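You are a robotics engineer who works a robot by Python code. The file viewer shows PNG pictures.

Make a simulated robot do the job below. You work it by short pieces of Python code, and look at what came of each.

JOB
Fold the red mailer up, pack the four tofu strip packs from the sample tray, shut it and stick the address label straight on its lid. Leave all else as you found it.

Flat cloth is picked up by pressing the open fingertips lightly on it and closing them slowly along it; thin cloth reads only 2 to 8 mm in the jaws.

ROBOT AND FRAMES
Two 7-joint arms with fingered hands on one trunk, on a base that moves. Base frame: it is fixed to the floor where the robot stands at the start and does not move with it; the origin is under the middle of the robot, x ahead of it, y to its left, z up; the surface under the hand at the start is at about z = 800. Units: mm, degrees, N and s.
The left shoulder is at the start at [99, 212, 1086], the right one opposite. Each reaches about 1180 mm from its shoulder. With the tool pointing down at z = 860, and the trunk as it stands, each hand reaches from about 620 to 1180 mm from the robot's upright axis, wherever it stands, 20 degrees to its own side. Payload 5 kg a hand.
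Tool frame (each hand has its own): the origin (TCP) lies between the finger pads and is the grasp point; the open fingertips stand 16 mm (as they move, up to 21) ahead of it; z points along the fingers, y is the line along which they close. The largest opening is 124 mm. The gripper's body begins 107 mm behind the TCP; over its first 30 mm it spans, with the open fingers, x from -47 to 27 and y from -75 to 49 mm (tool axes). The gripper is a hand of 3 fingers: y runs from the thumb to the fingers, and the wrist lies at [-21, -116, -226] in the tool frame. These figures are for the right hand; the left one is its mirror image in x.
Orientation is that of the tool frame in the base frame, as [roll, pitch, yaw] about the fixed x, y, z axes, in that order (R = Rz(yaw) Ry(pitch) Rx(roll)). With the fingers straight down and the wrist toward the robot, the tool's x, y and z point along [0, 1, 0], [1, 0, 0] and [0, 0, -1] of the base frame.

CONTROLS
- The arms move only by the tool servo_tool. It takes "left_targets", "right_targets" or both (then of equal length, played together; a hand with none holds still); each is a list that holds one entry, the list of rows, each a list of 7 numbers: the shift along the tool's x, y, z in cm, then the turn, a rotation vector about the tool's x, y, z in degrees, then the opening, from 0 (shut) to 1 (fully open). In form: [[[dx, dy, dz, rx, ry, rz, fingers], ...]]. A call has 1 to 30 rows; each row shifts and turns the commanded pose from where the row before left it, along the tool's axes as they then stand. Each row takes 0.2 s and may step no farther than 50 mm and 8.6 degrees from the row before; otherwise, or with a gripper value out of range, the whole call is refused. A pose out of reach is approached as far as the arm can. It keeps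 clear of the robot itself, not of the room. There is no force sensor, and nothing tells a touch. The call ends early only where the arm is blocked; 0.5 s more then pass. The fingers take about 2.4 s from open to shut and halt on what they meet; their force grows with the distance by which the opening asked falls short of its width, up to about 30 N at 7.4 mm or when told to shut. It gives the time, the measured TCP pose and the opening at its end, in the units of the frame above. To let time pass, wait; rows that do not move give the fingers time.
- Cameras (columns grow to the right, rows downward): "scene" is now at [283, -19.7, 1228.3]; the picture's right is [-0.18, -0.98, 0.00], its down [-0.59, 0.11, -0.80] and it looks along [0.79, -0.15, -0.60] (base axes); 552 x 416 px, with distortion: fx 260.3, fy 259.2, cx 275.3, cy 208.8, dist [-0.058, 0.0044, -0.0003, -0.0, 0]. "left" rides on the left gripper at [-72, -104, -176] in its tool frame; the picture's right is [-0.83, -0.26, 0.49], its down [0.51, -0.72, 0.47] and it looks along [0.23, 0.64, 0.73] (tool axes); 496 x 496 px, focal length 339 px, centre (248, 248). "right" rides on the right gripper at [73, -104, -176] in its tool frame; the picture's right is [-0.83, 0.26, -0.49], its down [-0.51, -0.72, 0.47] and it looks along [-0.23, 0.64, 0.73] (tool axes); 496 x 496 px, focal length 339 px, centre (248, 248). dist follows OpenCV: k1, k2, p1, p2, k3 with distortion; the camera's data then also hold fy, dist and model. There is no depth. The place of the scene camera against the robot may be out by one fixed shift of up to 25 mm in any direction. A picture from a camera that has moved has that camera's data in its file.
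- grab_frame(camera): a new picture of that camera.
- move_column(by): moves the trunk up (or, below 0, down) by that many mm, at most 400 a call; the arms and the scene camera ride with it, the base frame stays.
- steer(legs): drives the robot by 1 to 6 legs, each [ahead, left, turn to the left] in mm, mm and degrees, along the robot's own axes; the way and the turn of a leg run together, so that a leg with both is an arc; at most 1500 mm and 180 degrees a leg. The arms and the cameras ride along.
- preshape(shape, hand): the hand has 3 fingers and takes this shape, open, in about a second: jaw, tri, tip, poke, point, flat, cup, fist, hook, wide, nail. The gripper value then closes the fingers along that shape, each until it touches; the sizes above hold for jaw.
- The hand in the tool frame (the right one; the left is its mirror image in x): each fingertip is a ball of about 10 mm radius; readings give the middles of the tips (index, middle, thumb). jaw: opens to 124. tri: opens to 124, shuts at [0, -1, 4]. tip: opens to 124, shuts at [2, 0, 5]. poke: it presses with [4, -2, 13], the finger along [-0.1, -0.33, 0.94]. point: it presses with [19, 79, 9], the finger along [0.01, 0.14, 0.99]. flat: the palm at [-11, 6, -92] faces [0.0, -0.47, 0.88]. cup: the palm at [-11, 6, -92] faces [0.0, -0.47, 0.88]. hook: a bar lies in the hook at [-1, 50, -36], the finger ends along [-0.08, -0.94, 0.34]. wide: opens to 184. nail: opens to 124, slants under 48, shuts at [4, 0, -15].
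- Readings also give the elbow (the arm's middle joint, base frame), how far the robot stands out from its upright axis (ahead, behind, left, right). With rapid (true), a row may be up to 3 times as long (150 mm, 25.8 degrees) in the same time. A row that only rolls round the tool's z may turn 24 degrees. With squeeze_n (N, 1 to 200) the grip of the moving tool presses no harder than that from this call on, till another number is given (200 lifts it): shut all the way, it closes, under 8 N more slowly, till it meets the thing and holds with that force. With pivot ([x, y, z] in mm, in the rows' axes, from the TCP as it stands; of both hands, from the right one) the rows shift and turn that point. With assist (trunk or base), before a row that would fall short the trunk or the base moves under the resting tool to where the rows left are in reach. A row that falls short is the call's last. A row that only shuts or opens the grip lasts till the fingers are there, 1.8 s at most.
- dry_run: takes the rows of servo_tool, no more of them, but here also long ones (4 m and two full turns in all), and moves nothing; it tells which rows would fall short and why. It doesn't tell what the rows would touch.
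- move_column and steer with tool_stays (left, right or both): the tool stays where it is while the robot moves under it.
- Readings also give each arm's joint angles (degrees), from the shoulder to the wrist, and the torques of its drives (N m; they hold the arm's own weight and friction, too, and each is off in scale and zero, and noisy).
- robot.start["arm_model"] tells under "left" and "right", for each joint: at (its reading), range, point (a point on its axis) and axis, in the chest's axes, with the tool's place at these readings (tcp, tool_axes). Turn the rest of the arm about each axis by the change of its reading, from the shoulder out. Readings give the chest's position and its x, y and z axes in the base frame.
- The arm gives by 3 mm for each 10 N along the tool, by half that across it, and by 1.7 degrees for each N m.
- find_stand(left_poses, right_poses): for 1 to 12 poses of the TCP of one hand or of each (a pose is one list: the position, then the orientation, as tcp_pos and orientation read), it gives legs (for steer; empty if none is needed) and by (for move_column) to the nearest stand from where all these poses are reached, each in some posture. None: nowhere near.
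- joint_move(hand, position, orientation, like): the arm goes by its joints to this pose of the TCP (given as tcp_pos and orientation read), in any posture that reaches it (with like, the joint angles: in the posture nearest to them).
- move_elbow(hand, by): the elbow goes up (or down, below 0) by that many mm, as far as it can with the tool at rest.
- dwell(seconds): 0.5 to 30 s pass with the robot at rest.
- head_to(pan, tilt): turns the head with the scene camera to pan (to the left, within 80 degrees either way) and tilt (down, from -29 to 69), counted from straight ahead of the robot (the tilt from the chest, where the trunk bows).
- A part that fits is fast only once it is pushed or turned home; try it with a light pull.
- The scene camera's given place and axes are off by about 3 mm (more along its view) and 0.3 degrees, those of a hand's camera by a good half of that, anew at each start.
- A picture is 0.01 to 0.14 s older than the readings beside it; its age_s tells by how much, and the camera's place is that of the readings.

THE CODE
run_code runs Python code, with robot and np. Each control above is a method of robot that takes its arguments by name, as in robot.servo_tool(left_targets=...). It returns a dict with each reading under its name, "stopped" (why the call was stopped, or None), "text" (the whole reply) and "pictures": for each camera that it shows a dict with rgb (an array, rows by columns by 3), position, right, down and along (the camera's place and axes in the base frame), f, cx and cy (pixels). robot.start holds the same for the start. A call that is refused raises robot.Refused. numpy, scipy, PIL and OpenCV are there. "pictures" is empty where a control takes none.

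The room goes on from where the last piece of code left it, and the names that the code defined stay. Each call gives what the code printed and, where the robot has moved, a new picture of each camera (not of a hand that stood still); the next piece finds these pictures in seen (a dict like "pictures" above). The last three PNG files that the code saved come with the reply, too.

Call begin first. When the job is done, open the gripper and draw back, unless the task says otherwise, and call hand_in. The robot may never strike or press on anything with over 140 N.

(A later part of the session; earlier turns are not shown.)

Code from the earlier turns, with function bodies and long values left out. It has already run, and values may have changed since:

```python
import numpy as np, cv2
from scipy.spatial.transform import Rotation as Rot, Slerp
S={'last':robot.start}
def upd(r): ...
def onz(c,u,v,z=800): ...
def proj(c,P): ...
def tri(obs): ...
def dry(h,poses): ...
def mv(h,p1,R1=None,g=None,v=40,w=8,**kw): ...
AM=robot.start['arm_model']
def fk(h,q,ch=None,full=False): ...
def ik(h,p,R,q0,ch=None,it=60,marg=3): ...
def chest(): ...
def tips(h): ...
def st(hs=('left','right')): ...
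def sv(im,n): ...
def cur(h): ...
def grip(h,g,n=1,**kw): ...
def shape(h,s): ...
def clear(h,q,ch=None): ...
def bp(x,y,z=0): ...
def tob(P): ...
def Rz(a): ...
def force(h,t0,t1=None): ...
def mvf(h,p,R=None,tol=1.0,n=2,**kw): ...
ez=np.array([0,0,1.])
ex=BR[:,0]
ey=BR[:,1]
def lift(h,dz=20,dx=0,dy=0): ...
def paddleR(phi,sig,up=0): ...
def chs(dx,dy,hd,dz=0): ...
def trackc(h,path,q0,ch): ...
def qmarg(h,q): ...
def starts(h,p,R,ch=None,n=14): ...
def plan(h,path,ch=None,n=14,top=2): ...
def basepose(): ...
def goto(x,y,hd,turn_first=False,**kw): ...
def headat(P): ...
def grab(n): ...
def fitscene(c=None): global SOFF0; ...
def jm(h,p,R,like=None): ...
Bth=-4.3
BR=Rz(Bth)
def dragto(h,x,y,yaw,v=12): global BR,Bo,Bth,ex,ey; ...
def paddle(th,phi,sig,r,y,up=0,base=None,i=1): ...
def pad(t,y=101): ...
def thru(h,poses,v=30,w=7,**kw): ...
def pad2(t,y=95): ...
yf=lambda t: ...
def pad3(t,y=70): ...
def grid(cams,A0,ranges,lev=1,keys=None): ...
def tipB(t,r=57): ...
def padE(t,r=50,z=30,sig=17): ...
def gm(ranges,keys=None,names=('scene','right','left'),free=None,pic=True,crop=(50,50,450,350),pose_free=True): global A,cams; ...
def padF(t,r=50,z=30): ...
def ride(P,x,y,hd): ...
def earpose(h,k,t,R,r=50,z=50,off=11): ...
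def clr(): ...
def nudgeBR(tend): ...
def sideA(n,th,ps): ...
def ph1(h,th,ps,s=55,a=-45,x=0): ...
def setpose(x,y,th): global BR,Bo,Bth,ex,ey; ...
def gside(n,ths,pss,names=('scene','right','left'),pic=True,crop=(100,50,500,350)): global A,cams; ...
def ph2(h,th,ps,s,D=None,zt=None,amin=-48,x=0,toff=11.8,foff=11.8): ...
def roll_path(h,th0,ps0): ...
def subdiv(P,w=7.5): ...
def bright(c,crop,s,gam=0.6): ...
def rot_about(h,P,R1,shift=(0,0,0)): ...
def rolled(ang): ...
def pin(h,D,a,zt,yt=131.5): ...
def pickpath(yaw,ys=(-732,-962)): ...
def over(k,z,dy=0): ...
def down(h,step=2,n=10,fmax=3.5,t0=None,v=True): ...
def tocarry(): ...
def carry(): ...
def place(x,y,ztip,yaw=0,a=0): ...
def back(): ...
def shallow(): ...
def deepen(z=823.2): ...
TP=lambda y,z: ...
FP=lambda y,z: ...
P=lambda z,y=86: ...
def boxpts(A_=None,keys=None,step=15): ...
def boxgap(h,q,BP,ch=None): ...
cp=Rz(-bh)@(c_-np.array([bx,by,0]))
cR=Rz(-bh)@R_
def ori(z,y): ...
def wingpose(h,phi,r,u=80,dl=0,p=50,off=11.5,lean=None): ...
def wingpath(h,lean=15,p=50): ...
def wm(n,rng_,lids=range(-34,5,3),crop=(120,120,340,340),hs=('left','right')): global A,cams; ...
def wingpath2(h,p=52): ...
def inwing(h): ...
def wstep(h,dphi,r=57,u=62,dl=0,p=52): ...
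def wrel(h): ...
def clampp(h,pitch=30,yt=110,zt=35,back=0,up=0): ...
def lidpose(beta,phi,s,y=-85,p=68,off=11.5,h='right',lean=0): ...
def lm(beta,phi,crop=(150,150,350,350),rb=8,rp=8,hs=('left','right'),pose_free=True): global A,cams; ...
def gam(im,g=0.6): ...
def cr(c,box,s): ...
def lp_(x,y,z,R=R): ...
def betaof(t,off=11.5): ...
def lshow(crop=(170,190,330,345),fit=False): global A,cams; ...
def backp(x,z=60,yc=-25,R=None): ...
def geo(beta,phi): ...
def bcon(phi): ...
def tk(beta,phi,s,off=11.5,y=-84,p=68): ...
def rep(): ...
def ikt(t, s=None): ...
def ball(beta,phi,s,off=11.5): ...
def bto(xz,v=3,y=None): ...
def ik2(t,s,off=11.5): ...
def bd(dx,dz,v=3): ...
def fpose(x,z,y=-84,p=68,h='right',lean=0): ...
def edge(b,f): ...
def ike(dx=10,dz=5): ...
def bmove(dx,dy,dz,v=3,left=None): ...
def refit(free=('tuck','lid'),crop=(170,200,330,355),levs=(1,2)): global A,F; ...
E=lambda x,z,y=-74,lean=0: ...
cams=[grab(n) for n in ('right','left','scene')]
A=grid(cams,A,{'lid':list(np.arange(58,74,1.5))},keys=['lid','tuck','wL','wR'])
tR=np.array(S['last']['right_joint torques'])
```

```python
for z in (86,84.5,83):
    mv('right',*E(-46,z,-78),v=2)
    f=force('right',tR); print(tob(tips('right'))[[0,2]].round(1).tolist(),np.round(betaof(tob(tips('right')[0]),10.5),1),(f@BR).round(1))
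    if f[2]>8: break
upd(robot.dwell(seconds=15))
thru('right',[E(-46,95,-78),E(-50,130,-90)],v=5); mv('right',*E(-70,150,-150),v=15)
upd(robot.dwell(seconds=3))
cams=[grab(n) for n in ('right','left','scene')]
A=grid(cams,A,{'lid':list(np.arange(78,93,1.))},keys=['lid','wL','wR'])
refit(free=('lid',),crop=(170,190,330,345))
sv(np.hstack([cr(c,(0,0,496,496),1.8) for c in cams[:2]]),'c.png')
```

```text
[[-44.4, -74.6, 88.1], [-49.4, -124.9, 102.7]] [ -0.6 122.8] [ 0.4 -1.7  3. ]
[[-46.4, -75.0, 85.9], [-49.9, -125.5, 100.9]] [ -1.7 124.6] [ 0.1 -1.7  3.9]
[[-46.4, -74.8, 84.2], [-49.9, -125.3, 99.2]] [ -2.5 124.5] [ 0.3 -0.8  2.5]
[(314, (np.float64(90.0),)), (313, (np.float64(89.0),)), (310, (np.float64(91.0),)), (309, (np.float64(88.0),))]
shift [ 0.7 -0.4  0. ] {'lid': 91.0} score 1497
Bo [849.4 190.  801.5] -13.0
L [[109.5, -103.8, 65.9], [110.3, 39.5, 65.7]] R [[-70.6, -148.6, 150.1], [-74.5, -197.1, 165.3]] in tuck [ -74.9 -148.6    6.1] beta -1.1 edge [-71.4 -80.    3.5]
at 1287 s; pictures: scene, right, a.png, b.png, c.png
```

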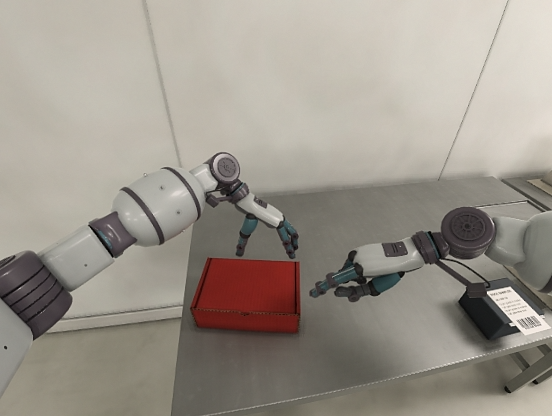

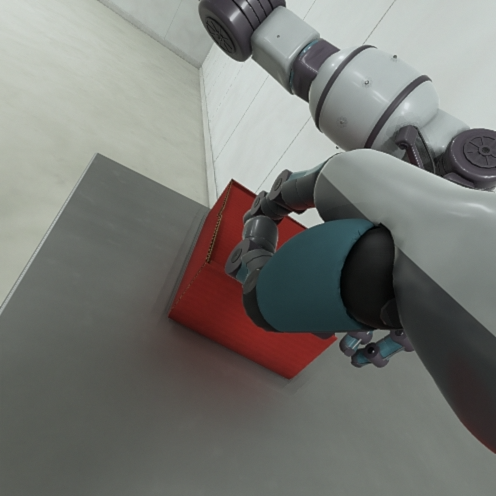

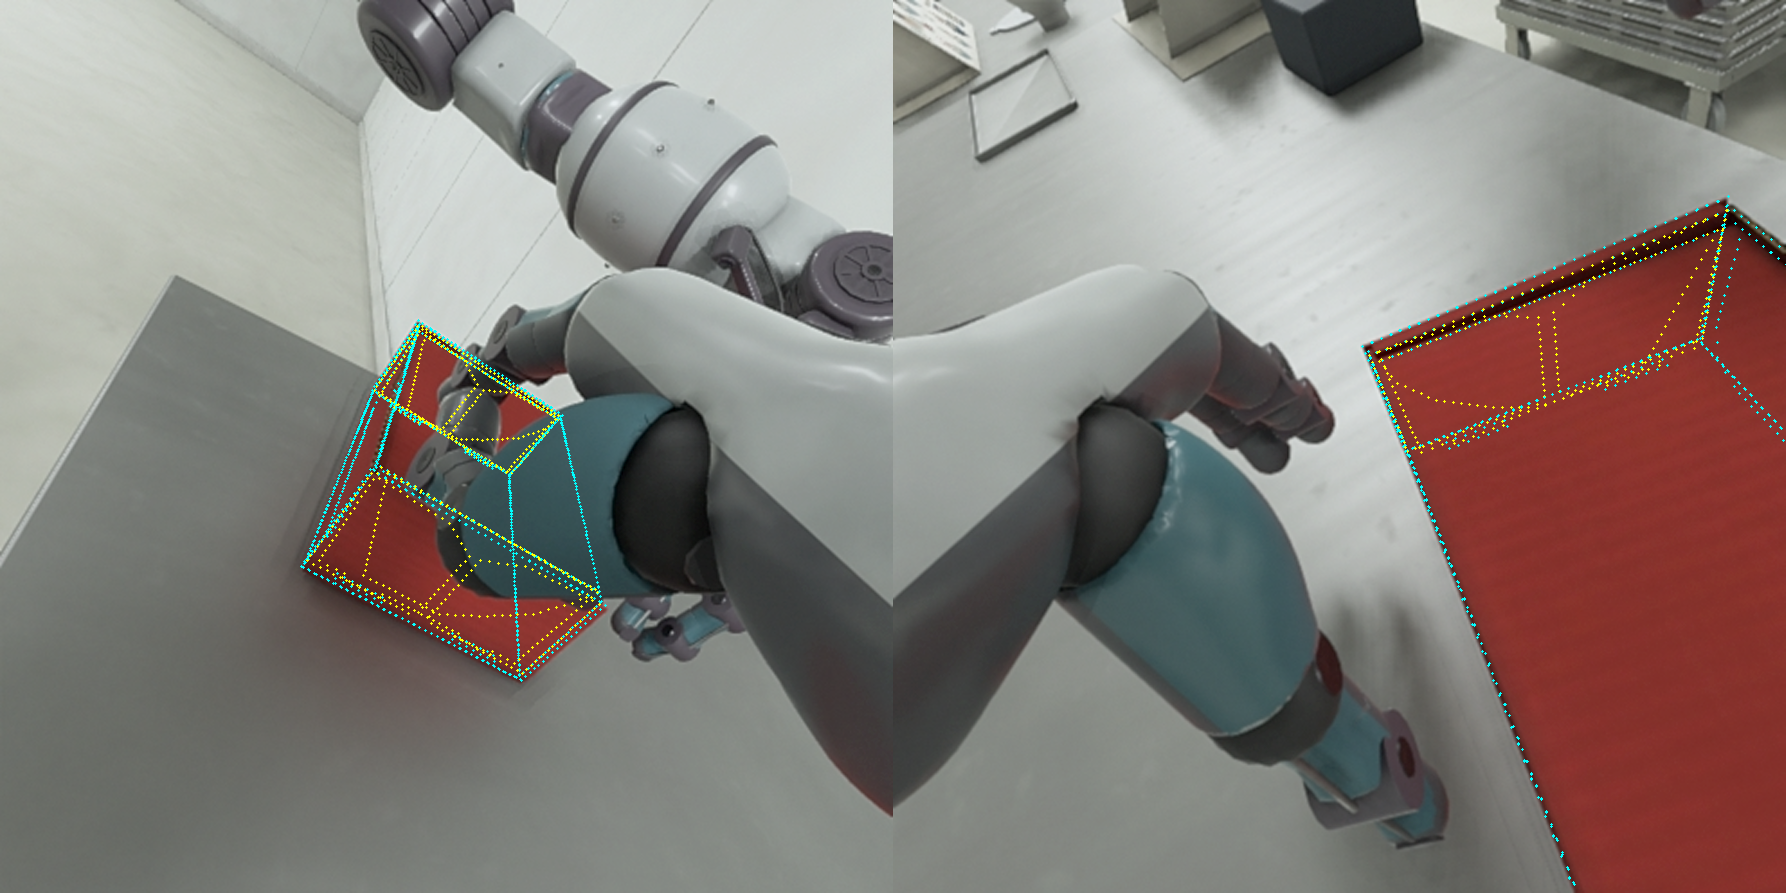

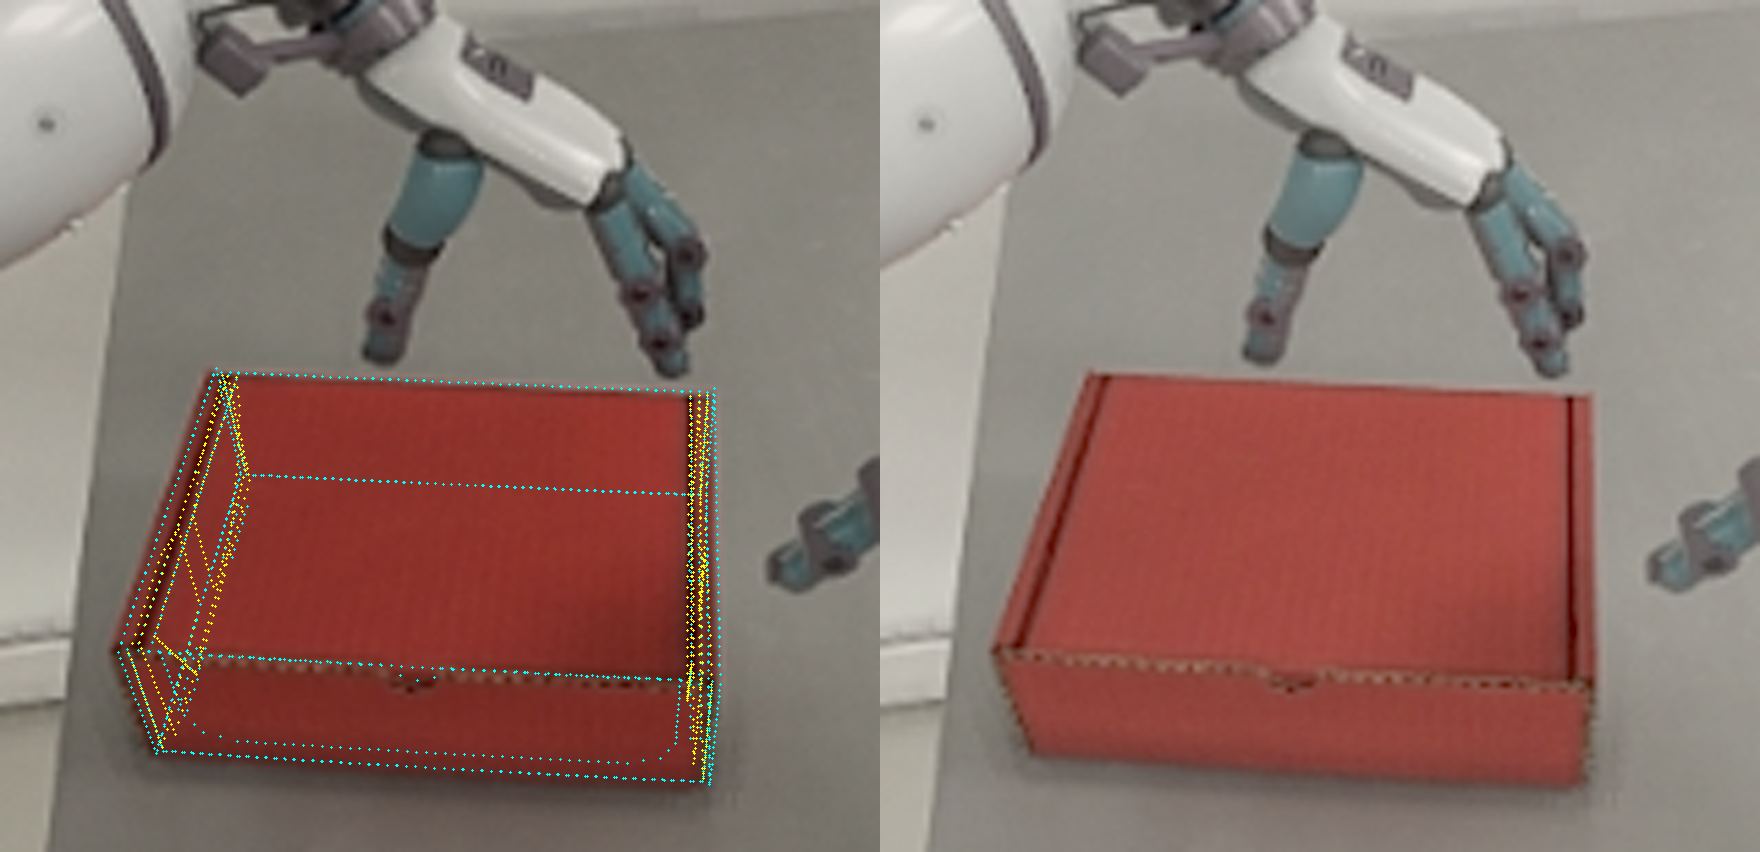

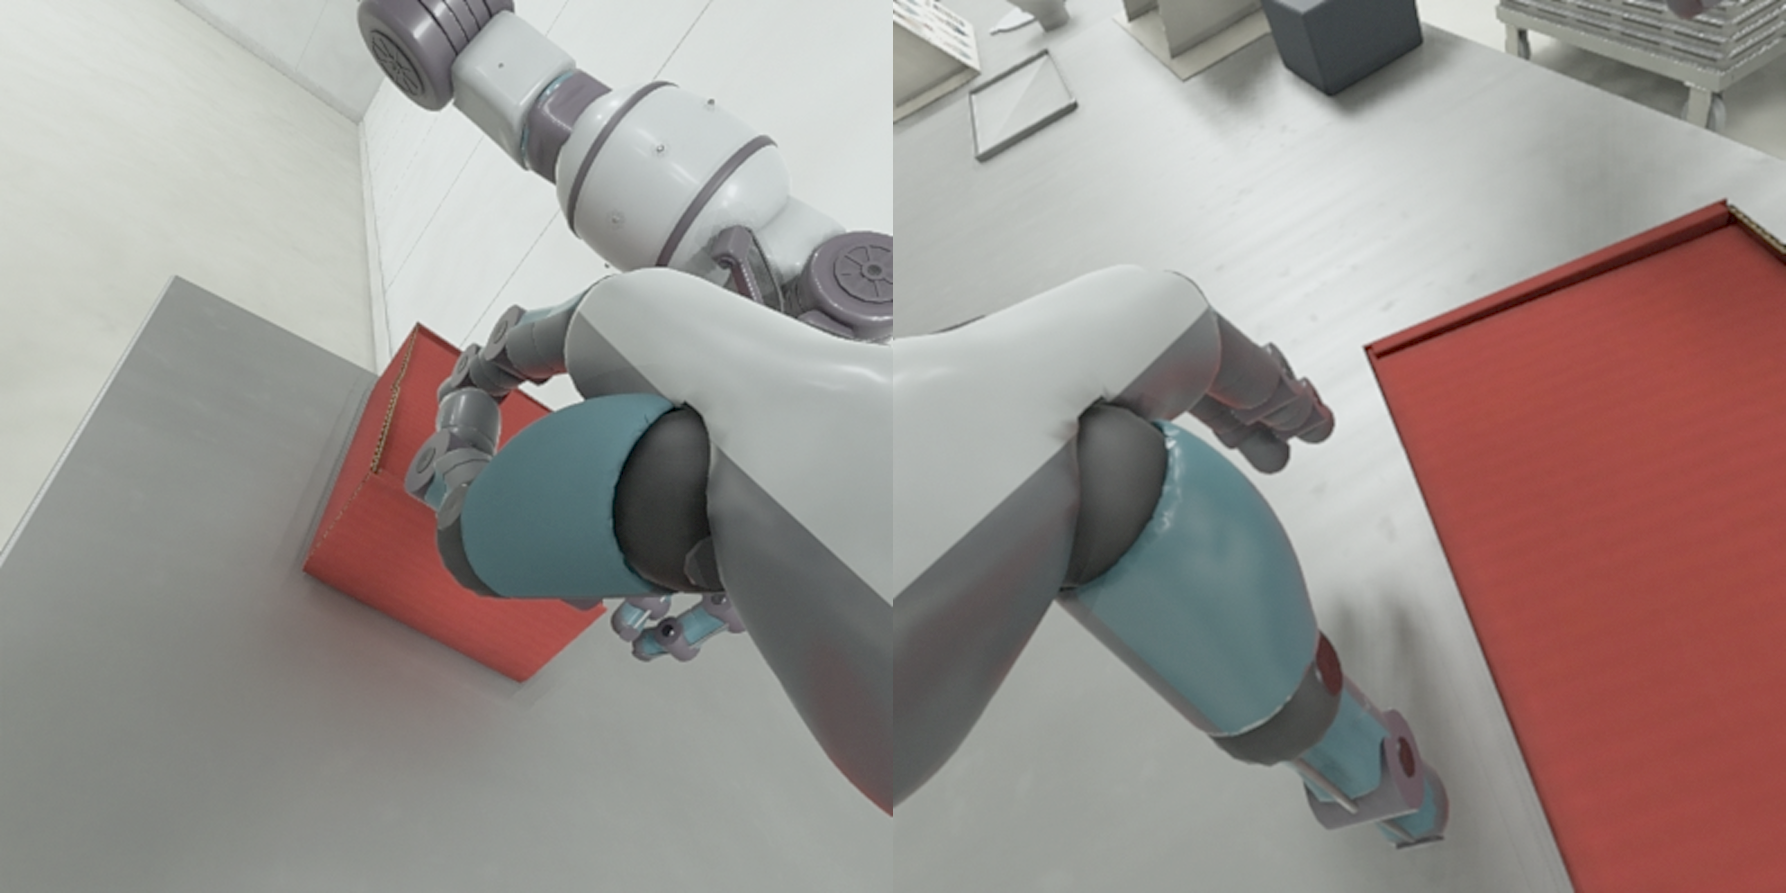

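```python
pl,Rl=cur('left')
thru('left',[(pl+ez*150+ex*10,Rl),(pl+ez*170+ey*200-ex*40,Rl)],v=30)
mv('right',cur('right')[0]+ez*110-ey*20,v=25)
headat([660,-417,890])
c=grab('scene'); uv=proj(c,[660,-417,890])[0]; print(uv)
u,v=uv.round().astype(int)
sv(cr(c,(u-70,v-60,u+70,v+60),8),'a.png'); st()
```

```text
[244.11270307 220.45312239]
left [ 959.3  337.1 1043.1] [-179.9   12.   -10.2] w 117.8 jaw q [100, 38, -61, 80, 111, -95, -52] el [ 685.  673. 1149.] tips [[937.6, 268.3, 1041.0], [959.3, 263.6, 1034.8], [970.5, 407.8, 1040.8]]
right [ 744.5  -33.6 1033. ] [ 1.581e+02 -1.000e-01  1.671e+02] w 119.1 point q [94, 83, -72, 126, 131, -44, -57] el [ 367. -491. 1223.] tips [[742.0, 39.8, 1061.8], [750.9, -70.0, 1094.2], [727.3, -6.6, 1077.1]]
t 1295.5 stopped None
at 1296 s; pictures: scene, right, left, a.png
```

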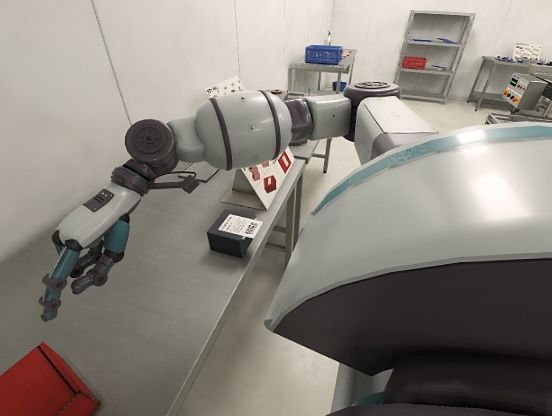

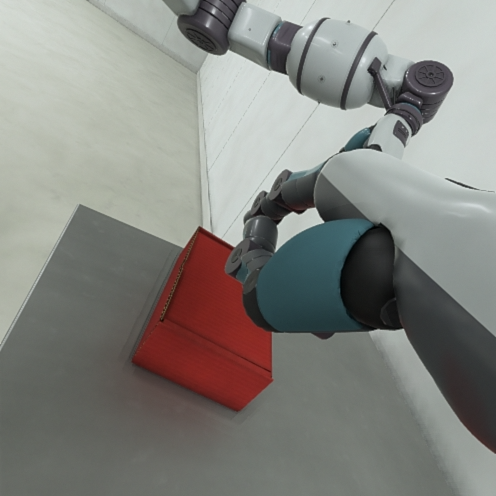

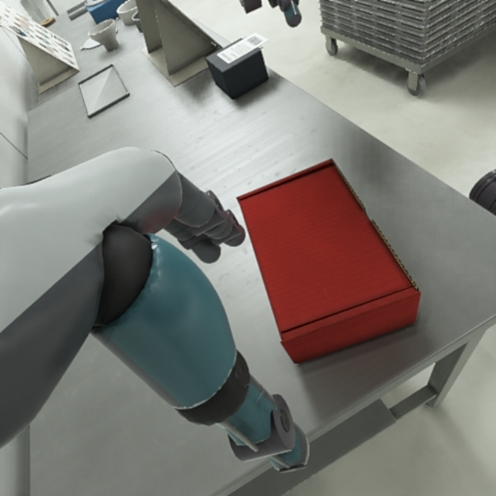

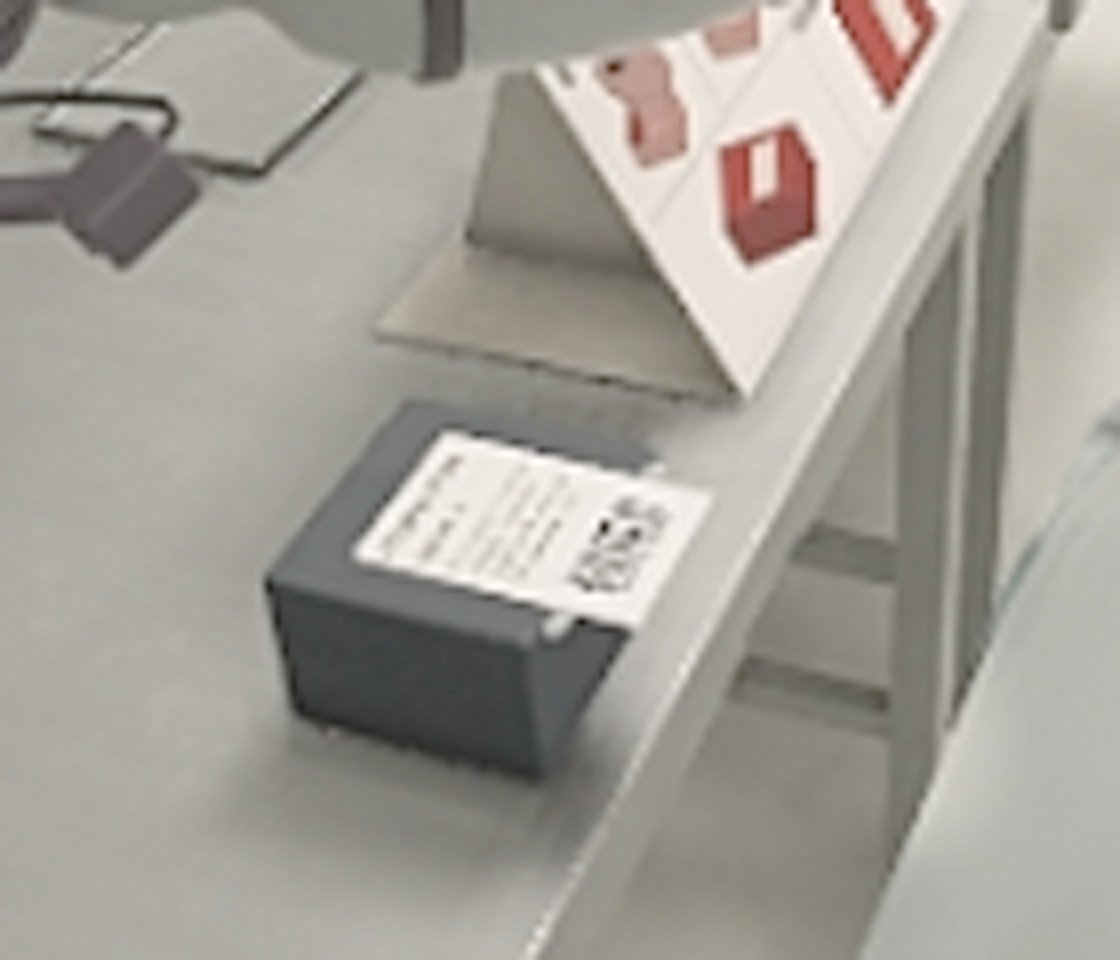

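```python
print(AM['right']['range']); print(chest()); print(cp,cR); print([k for k in S['last'].keys()])
```

```text
[[-66.0, 170.0], [-23.0, 147.0], [-147.0, 147.0], [2.0, 144.0], [-164.0, 164.0], [-115.0, 115.0], [-172.0, 172.0]]
(array([ 274.93720787,  193.26032114, 1255.        ]), array([[ 8.93952251e-01,  1.68955599e-02,  4.47843626e-01],
       [-1.51009603e-02,  9.99857260e-01, -7.57766889e-03],
       [-4.47907729e-01,  1.12053391e-05,  8.94079787e-01]]))
[ 6.46872364e+01 -1.07018284e-01  1.17860000e+03] [[ 8.48681207e-01  2.38301083e-03  5.28899357e-01]
 [-2.00322528e-03  9.99997160e-01 -1.29118027e-03]
 [-5.28900931e-01  3.62958687e-05  8.48683571e-01]]
['stopped', 'text', 'clock', 'left_tcp_pos', 'left_orientation', 'left_gripper_width', 'left_shape', 'left_fingertips', 'left_joint angles', 'left_joint torques', 'left_elbow', 'right_tcp_pos', 'right_orientation', 'right_gripper_width', 'right_shape', 'right_fingertips', 'right_joint angles', 'right_joint torques', 'right_elbow', 'trunk travel left (down, up)', 'robot x, y, heading', 'stands out', 'chest position', 'chest axes', 'head pan, tilt', 'pictures']
at 1296 s; pictures: none, as the robot has not moved
```

```python
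print(S['last']['trunk travel left (down, up)'],S['last']['stands out'])
bx,by,bh=basepose(); c0,R0=chest(); c0l=Rz(-bh)@(c0-[bx,by,0]); R0l=Rz(-bh)@R0
def chat(x,y,hd): return Rz(hd)@c0l+[x,y,0],Rz(hd)@R0l
def Ry_(a): return Rot.from_euler('y',a,degrees=True).as_matrix()
def labR(yaw,tilt): return Rz(yaw)@Ry_(tilt)    # label axes: x along, z normal; tilt>0 far end down
def graspR(psi,up=1): return ori([np.cos(np.radians(psi)),np.sin(np.radians(psi)),0],[0,0,up])
for up in (1,-1):
  for psi in (0,30):
    for stand in ((0,-50,0),(100,-50,0)):
        Rp=graspR(psi,up); pk=np.array([618,-417,894.]); Rq=labR(Bth,20)@Rp; pq=bp(-40,-16,113)
        path=[(pk-Rp[:,2]*60,Rp),(pk,Rp),(pk+[-40,0,60],Rp),(pq+[-100,-200,120],labR(Bth,10)@Rp),(pq+ez*50,Rq),(pq,Rq)]
        print(up,psi,stand); plan('right',path,chat(*stand),n=12,top=2)
```

```text
[-440.0, 123.0] [882.0, 260.0, 579.0, 766.0]
1 0 (0, -50, 0)
   right err 0.0 marg 17 {'table': 48, 'disp': 18, 'card': 182} [38, 70, -68, 113, -99, -89, 139] -> [63, -6, -67, 74, -75, -78, 89]
   right err 0.0 marg 14 {'table': 48, 'disp': 18, 'card': 182} [28, 68, -55, 113, 79, 85, -40] -> [59, -8, -61, 74, 98, 73, -92]
1 0 (100, -50, 0)
   right err 0.0 marg 16 {'table': 40, 'disp': 18, 'card': 182} [34, 75, -76, 119, -104, -99, 136] -> [57, -4, -71, 87, -79, -84, 82]
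   right err 0.0 marg 15 {'table': 48, 'disp': 18, 'card': 182} [19, 74, -59, 119, 74, 95, -43] -> [50, -7, -62, 87, 93, 75, -99]
1 30 (0, -50, 0)
   right err 0.0 marg 26 {'table': 31, 'disp': 13, 'card': 132} [42, 76, -68, 100, 62, 82, -3] -> [62, 7, -66, 85, 104, 52, -70]
   right err 0.1 marg 20 {'table': 31, 'disp': 13, 'card': 132} [20, 71, -40, 100, 55, 75, 2] -> [49, -2, -47, 85, 89, 36, -73]
1 30 (100, -50, 0)
   right err 0.0 marg 15 {'table': 19, 'disp': 13, 'card': 132} [59, 82, -99, 107, 63, 95, -11] -> [69, 13, -85, 97, 113, 72, -72]
   right err 0.1 marg 15 {'table': 31, 'disp': 13, 'card': 132} [13, 80, -47, 107, 57, 88, -7] -> [44, 3, -55, 97, 93, 44, -80]
-1 0 (0, -50, 0)
   right err 21.4 marg 3 {'table': 87, 'disp': 42, 'card': 184} [73, 85, -88, 140, -5, -55, -87] -> [93, -6, -77, 73, 30, -95, -95]
   right err 21.4 marg 3 {'table': 87, 'disp': 42, 'card': 184} [127, 83, -144, 140, -8, -56, -79] -> [107, -6, -96, 73, 50, -85, -83]
-1 0 (100, -50, 0)
-1 30 (0, -50, 0)
   right err 0.1 marg 11 {'table': 73, 'disp': 34, 'card': 139} [105, 97, -115, 128, 34, -10, -143] -> [113, 8, -104, 89, 52, -57, -95]
   right err 0.0 marg 11 {'table': 73, 'disp': 33, 'card': 139} [67, 96, -80, 128, 7, -8, -114] -> [83, 5, -66, 89, 30, -79, -122]
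-1 30 (100, -50, 0)
   right err 65.3 marg 3 {'table': 73, 'disp': 11, 'card': 139} [111, 110, -126, 136, -136, 9, 17] -> [71, 3, -61, 103, -161, 90, 57]
   right err 65.3 marg 3 {'table': 73, 'disp': 11, 'card': 139} [115, 111, -128, 136, 49, -10, -169] -> [55, -9, -43, 103, 2, -94, -145]
at 1296 s; pictures: none, as the robot has not moved
```

```python
goto(-170,-50,0)
shape('right','jaw'); st(); 
Rp=graspR(10); 
p=np.array([350,-417,930.])
res=plan('right',[(p,Rp),(p+[0,0,-30],Rp)],n=20,top=6)
```

```text
base [-1.751e+02 -4.860e+01 -1.000e-01] None
left [ 558.1   99.8 1041. ] [-179.9   12.1   -9.6] w 117.8 jaw q [100, 38, -61, 80, 111, -95, -52] el [ 281.  432. 1147.] tips [[537.2, 30.7, 1038.9], [558.9, 26.3, 1032.7], [568.6, 170.5, 1038.7]]
right [ 347.3 -272.3 1033.1] [ 1.580e+02 -1.000e-01  1.678e+02] w 110.5 jaw q [94, 83, -72, 126, 131, -44, -57] el [ -23. -730. 1220.] tips [[352.4, -206.5, 1054.0], [374.0, -219.6, 1051.2], [332.7, -330.4, 1005.3]]
t 1302.6 stopped None
   right err 0.0 marg 26 {'table': 310, 'disp': 286, 'card': 367} [-5, 22, 14, 118, 11, 39, 19] -> [-4, 21, 13, 114, 10, 43, 19]
   right err 0.0 marg 26 {'table': 310, 'disp': 286, 'card': 367} [1, 5, 25, 118, -22, 41, 49] -> [2, 4, 25, 114, -22, 45, 47]
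   right err 0.0 marg 26 {'table': 310, 'disp': 286, 'card': 367} [-8, 52, -6, 118, 54, 57, -18] -> [-6, 51, -9, 114, 51, 59, -16]
   right err 0.0 marg 26 {'table': 310, 'disp': 286, 'card': 367} [41, 78, -74, 118, 77, 88, -33] -> [40, 76, -74, 114, 75, 89, -32]
   right err 0.0 marg 23 {'table': 310, 'disp': 286, 'card': 367} [32, 78, -64, 118, -104, -86, 148] -> [32, 75, -64, 114, -106, -87, 149]
   right err 0.0 marg 19 {'table': 310, 'disp': 286, 'card': 367} [70, 78, -106, 118, 80, 94, -34] -> [68, 76, -106, 114, 79, 96, -33]
at 1303 s; pictures: scene, right, left
```

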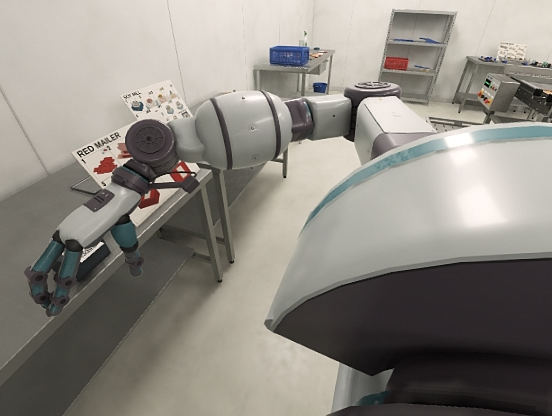

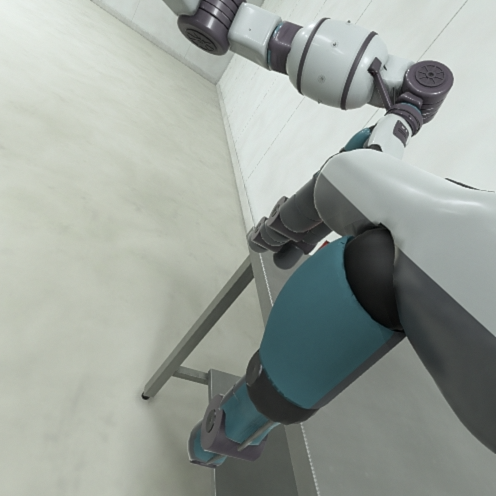

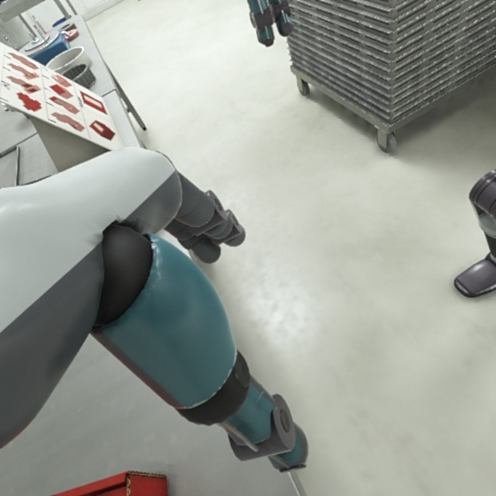

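```python
c=grab('left')
for uv in ((388,152),(303,95)): print('trolley wheel',onz(c,*uv,0).round())
r=jm('right',np.array([340,-400,950.]),Rp,like=[15,65,-40,118,65,72,-25]); st(['right']); clr()
headat([620,-417,890])
```

```text
trolley wheel [-351. -890.    0.]
trolley wheel [ -341. -1690.     0.]
Traceback (most recent call last):
  File "code222", line 3, in <module>
    r=jm('right',np.array([340,-400,950.]),Rp,like=[15,65,-40,118,65,72,-25]); st(['right']); clr()
  File "code53", line 14, in jm
    r=upd(robot.joint_move(hand=h,position=[float(v) for v in fromW(p)],orientation=[float(v) for v in torpy(WR@R)],**kw)); CMD.pop(h,None)
          ~~~~~~~~~~~~~~~~^^^^^^^^^^^^^^^^^^^^^^^^^^^^^^^^^^^^^^^^^^^^^^^^^^^^^^^^^^^^^^^^^^^^^^^^^^^^^^^^^^^^^^^^^^^^^^^
Refused: it found no way there; nothing moved
at 1305 s; pictures: scene, right
```

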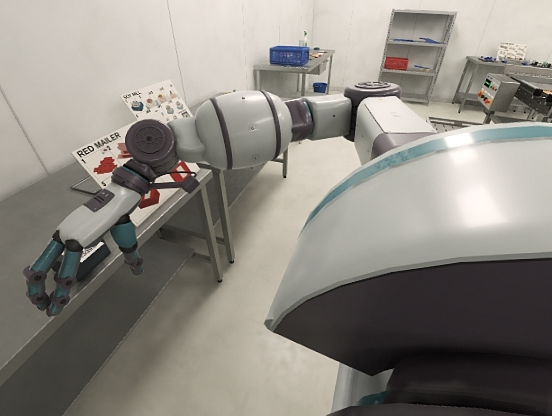

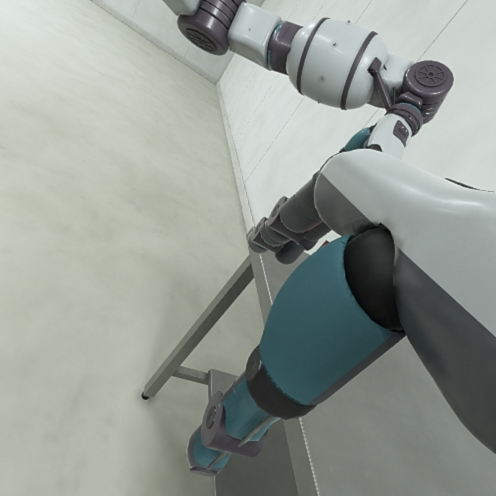

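```python
q0=np.array(S['last']['right_joint angles'],float)
q1,e1,e2=ik('right',np.array([360,-400,960.]),Rp,[20,70,-45,118,68,75,-27]); print(q1.round(),e1,e2)
for t in np.linspace(0,1,9):
    q=q0+(q1-q0)*t; p,R,pts,axs=fk('right',q,full=True)
    print(round(t,2),'tcp',p.round(),'el',pts[3].round(),'wr',pts[5].round(),'z',R[:,2].round(2),'y',R[:,1].round(2),clear('right',q))
```

```text
[ 16.  76. -42. 122.  75.  79. -34.] 0.01677423918868363 0.0027120499678745915
0.0 tcp [ 348. -272. 1034.] el [ -23. -734. 1222.] wr [ 328. -464. 1199.] z [ 0.08  0.37 -0.93] y [0.2  0.91 0.37] {'table': 377, 'disp': 301, 'card': 438}
0.12 tcp [ 398. -270. 1000.] el [ -21. -733. 1205.] wr [ 325. -462. 1150.] z [ 0.23  0.39 -0.89] y [0.34 0.83 0.45] {'table': 325, 'disp': 251, 'card': 410}
0.25 tcp [ 437. -276.  973.] el [ -22. -731. 1188.] wr [ 317. -460. 1101.] z [ 0.39  0.39 -0.83] y [0.43 0.73 0.54] {'table': 282, 'disp': 211, 'card': 386}
0.38 tcp [ 465. -289.  954.] el [ -27. -730. 1170.] wr [ 302. -458. 1052.] z [ 0.54  0.37 -0.75] y [0.47 0.61 0.64] {'table': 250, 'disp': 184, 'card': 361}
0.5 tcp [ 477. -306.  943.] el [ -37. -728. 1152.] wr [ 282. -457. 1005.] z [ 0.68  0.35 -0.64] y [0.46 0.48 0.75] {'table': 232, 'disp': 172, 'card': 342}
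0.62 tcp [ 473. -327.  940.] el [ -50. -726. 1136.] wr [ 255. -457.  960.] z [ 0.8   0.31 -0.51] y [0.4  0.35 0.85] {'table': 229, 'disp': 176, 'card': 333}
0.75 tcp [ 452. -351.  942.] el [ -66. -724. 1121.] wr [ 223. -457.  917.] z [ 0.9   0.27 -0.35] y [0.3  0.23 0.93] {'table': 242, 'disp': 195, 'card': 334}
0.88 tcp [ 414. -375.  950.] el [ -86. -722. 1109.] wr [ 185. -458.  878.] z [ 0.96  0.22 -0.18] y [0.16 0.11 0.98] {'table': 271, 'disp': 229, 'card': 349}
1.0 tcp [ 360. -400.  960.] el [-109. -720. 1101.] wr [ 142. -460.  844.] z [0.98 0.17 0.  ] y [-0.  0.  1.] {'table': 315, 'disp': 276, 'card': 378}
at 1305 s; pictures: none, as the robot has not moved
```

```python
for t in (0.25,0.5,0.75,1.0):
    q=q0+(q1-q0)*t; p,R=fk('right',q)
    try: jm('right',p,R,like=q)
    except robot.Refused as e:
        print(t,'refused',e); break
st(['right']); clr()
headat([620,-417,890])
```

```text
jm None [75.0, 82.0, -65.0, 125.0, 118.0, -14.0, -51.0]
jm None [54.0, 79.0, -56.0, 124.0, 102.0, 17.0, -44.0]
jm None [34.0, 77.0, -48.0, 123.0, 89.0, 47.0, -40.0]
1.0 refused it found no way there; nothing moved
right [ 452.5 -350.2  942.5] [111.    7.3 109.2] w 123.1 jaw q [34, 77, -48, 123, 89, 47, -40] el [ -70. -720. 1120.] tips [[474.6, -325.6, 1001.6], [483.7, -346.9, 1008.5], [432.5, -366.9, 874.0]]
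t 1313.0 stopped None
{'left': {'table': 290, 'disp': 439, 'card': 664}, 'right': {'table': 243, 'disp': 196, 'card': 335}}
at 1315 s; pictures: scene, right
```

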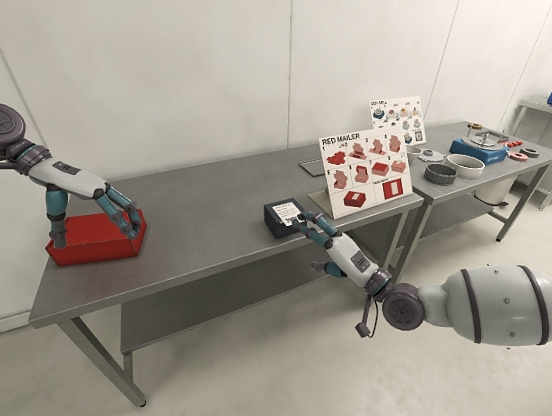

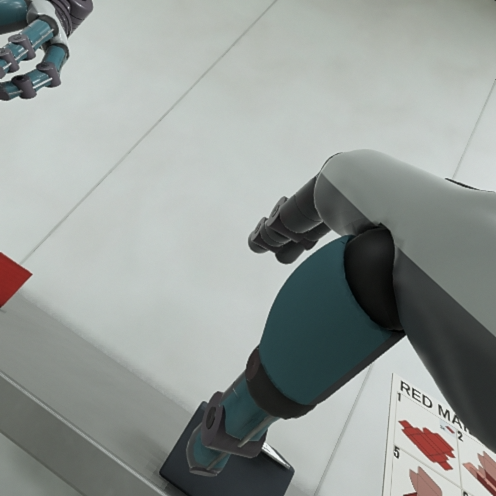

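```python
for p,psi in (((360,-400,960),10),((440,-400,900),10),((440,-400,900),25),((440,-400,900),0)):
    print(p,psi,dry('right',[(np.array(p,float),graspR(psi))]))
```

```text
(360, -400, 960) 10 every row is in reach
right fingertips at the last pose, as now bent (base frame): [[334.0, -163.0, 1026.0], [332.0, -186.0, 1031.0], [331.0, -171.0, 886.0]]
(440, -400, 900) 10 every row is in reach
right fingertips at the last pose, as now bent (base frame): [[412.0, -182.0, 966.0], [410.0, -205.0, 971.0], [409.0, -189.0, 826.0]]
(440, -400, 900) 25 every row is in reach
right fingertips at the last pose, as now bent (base frame): [[410.0, -181.0, 966.0], [414.0, -203.0, 971.0], [409.0, -189.0, 826.0]]
(440, -400, 900) 0 every row is in reach
right fingertips at the last pose, as now bent (base frame): [[413.0, -183.0, 966.0], [408.0, -205.0, 971.0], [409.0, -190.0, 826.0]]
at 1318 s; pictures: scene
```

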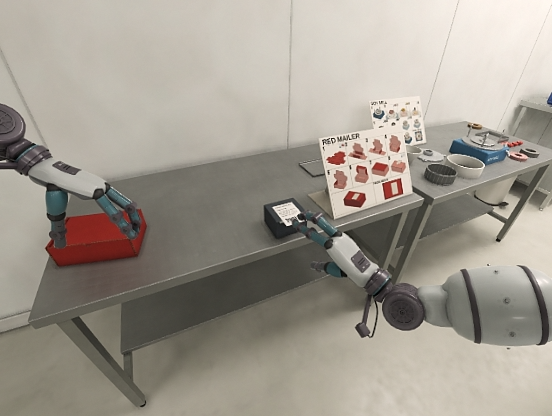

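```python
mvf('right',np.array([370,-440,890.]),Rp,v=25,w=5); grip('right',0.35)
st(['right'])
headat([660,-417,890]); cA=grab('scene')
goto(-20,-50,0)
headat([660,-417,890]); cB=grab('scene'); cRr=grab('right'); st(); clr()
def zc(c,P,w=45,s=10):
    u,v=proj(c,P)[0].round().astype(int); print('crop origin',u-w,v-w,'scale',s); return cr(c,(u-w,v-w,u+w,v+w),s)
sv(np.hstack([zc(cA,[660,-417,890]),zc(cB,[660,-417,890])]),'a.png')
sv(cr(cRr,(0,0,496,496),2),'b.png')
```

```text
right [ 369.9 -440.6  889.6] [90.1 -0.1 99.8] w 42.6 jaw q [22, 72, -50, 110, 72, 82, -26] el [-100. -710. 1072.] tips [[372.8, -432.5, 920.8], [377.5, -454.0, 920.7], [373.7, -439.9, 859.1]]
t 1325.3 stopped None
base [-20.5 -52.7  -0.5] None
left [ 713.8   96.4 1042. ] [-179.9   12.1   -9.7] w 117.8 jaw q [100, 38, -61, 80, 111, -95, -52] el [ 434.  428. 1149.] tips [[692.7, 27.4, 1039.9], [714.5, 22.9, 1033.7], [724.4, 167.2, 1039.7]]
right [ 526.5 -443.7  889. ] [90.1 -0.2 99.5] w 43.1 jaw q [22, 72, -50, 110, 72, 82, -26] el [  55. -711. 1070.] tips [[529.5, -435.7, 920.2], [533.8, -458.5, 920.2], [530.0, -442.8, 856.5]]
t 1330.4 stopped None
{'left': {'table': 288, 'disp': 437, 'card': 632}, 'right': {'table': 135, 'disp': 110, 'card': 206}}
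crop origin 227 164 scale 10
crop origin 227 161 scale 10
at 1331 s; pictures: scene, right, left, a.png, b.png
```

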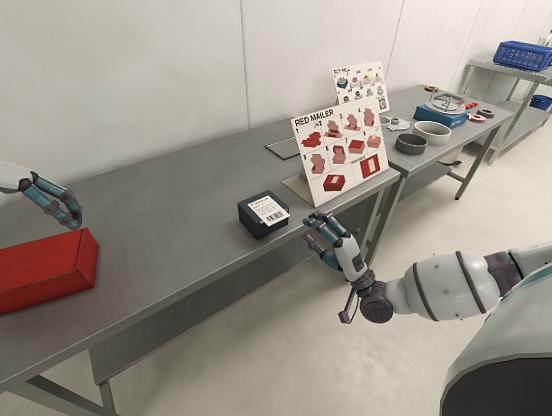

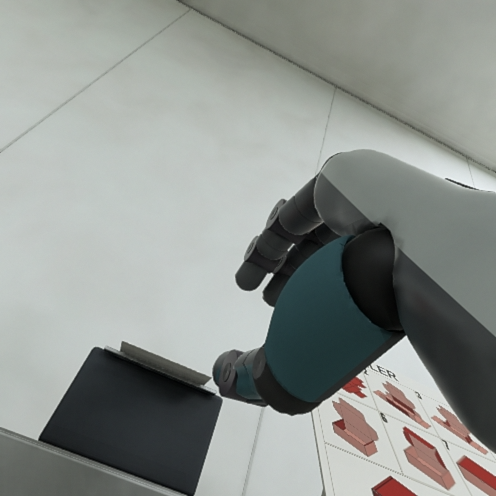

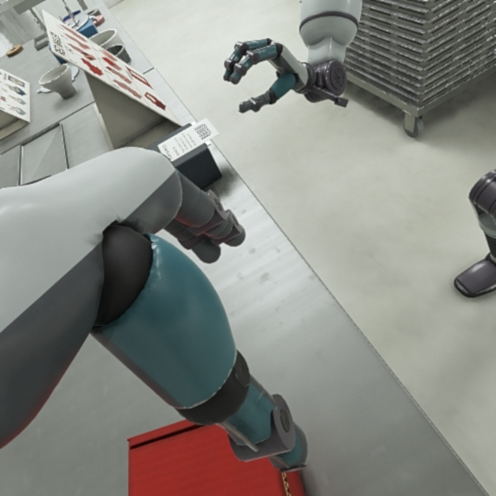

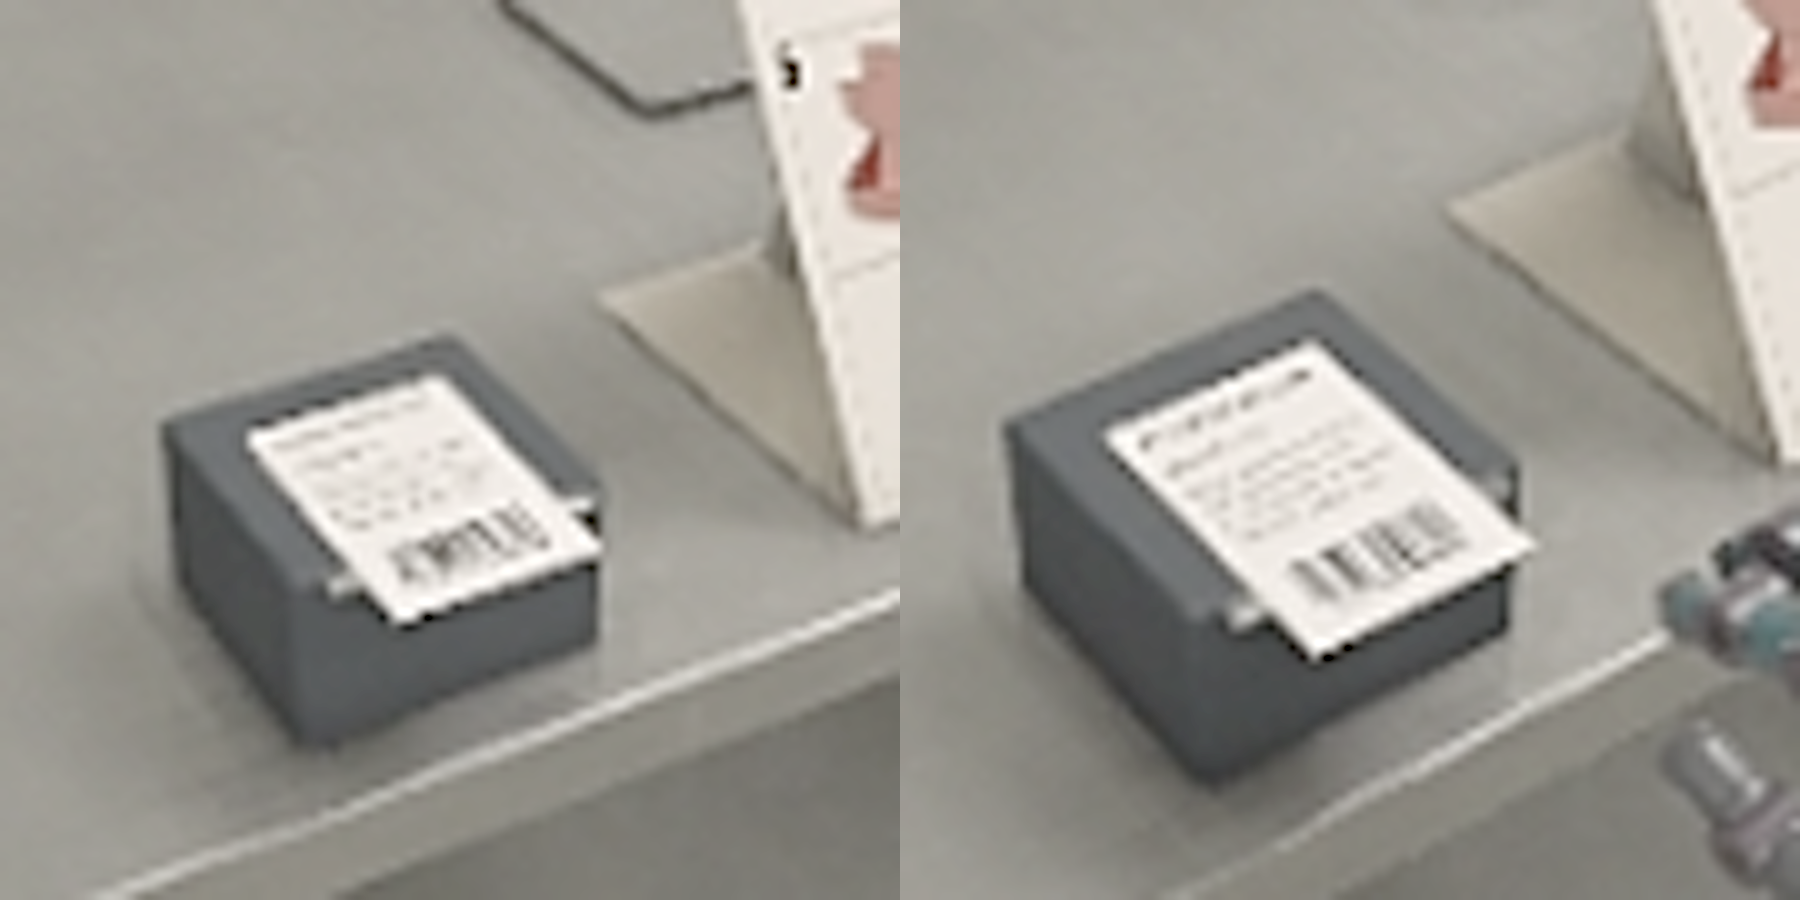

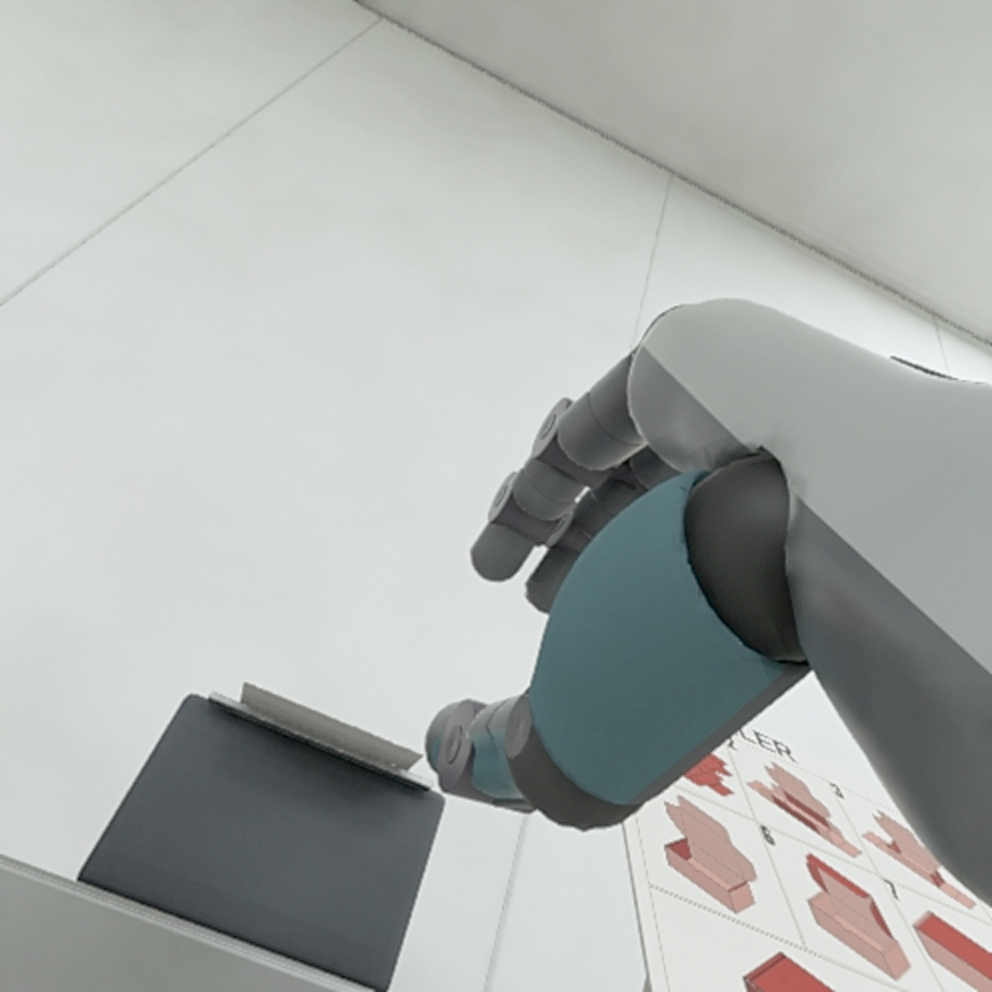

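```python
cL=grab('left')
px=lambda X,Y,o,s:((X+0.5)/s-0.5+o[0],(Y+0.5)/s-0.5+o[1])
B_=[px(*q,(227,161),10) for q in ((203,436),(414,340),(637,548),(416,660))]
A_=[px(*q,(227,164),10) for q in ((246,436),(440,374),(606,548),(394,626))]
R_=[None,None,px(420,756,(0,0),2),px(244,682,(0,0),2)]
LC=[]
for i in range(4):
    obs=[(cB,*B_[i]),(cA,*A_[i])]+([(cRr,*R_[i])] if R_[i] else [])
    P,e=tri(obs); print(i,P.round(1),np.round(e,1)); LC.append(P)
z=(LC[2][2]+LC[3][2])/2
for i in range(4): print(onz(cB,*B_[i],z).round(1),onz(cA,*A_[i],z).round(1))
sv(np.hstack([cr(cL,(145,100,235,190),10),cr(cRr,(90,320,240,470),6)]),'a.png')
```

```text
0 [ 724.6 -368.9  875.4] [0.4 0.4]
1 [ 726.6 -446.9  874.6] [0.1 0.1]
2 [ 609.2 -444.7  874.8] [0.2 0.2 0.1]
3 [ 609.7 -368.8  874. ] [0.9 2.  2.9]
[ 725.5 -369.   874.4] [ 726.1 -369.9  874.4]
[ 726.8 -447.2  874.4] [ 726.7 -446.8  874.4]
[ 609.3 -444.8  874.4] [ 609.9 -445.2  874.4]
[ 609.  -367.6  874.4] [ 608.6 -366.3  874.4]
at 1333 s; pictures: a.png
```

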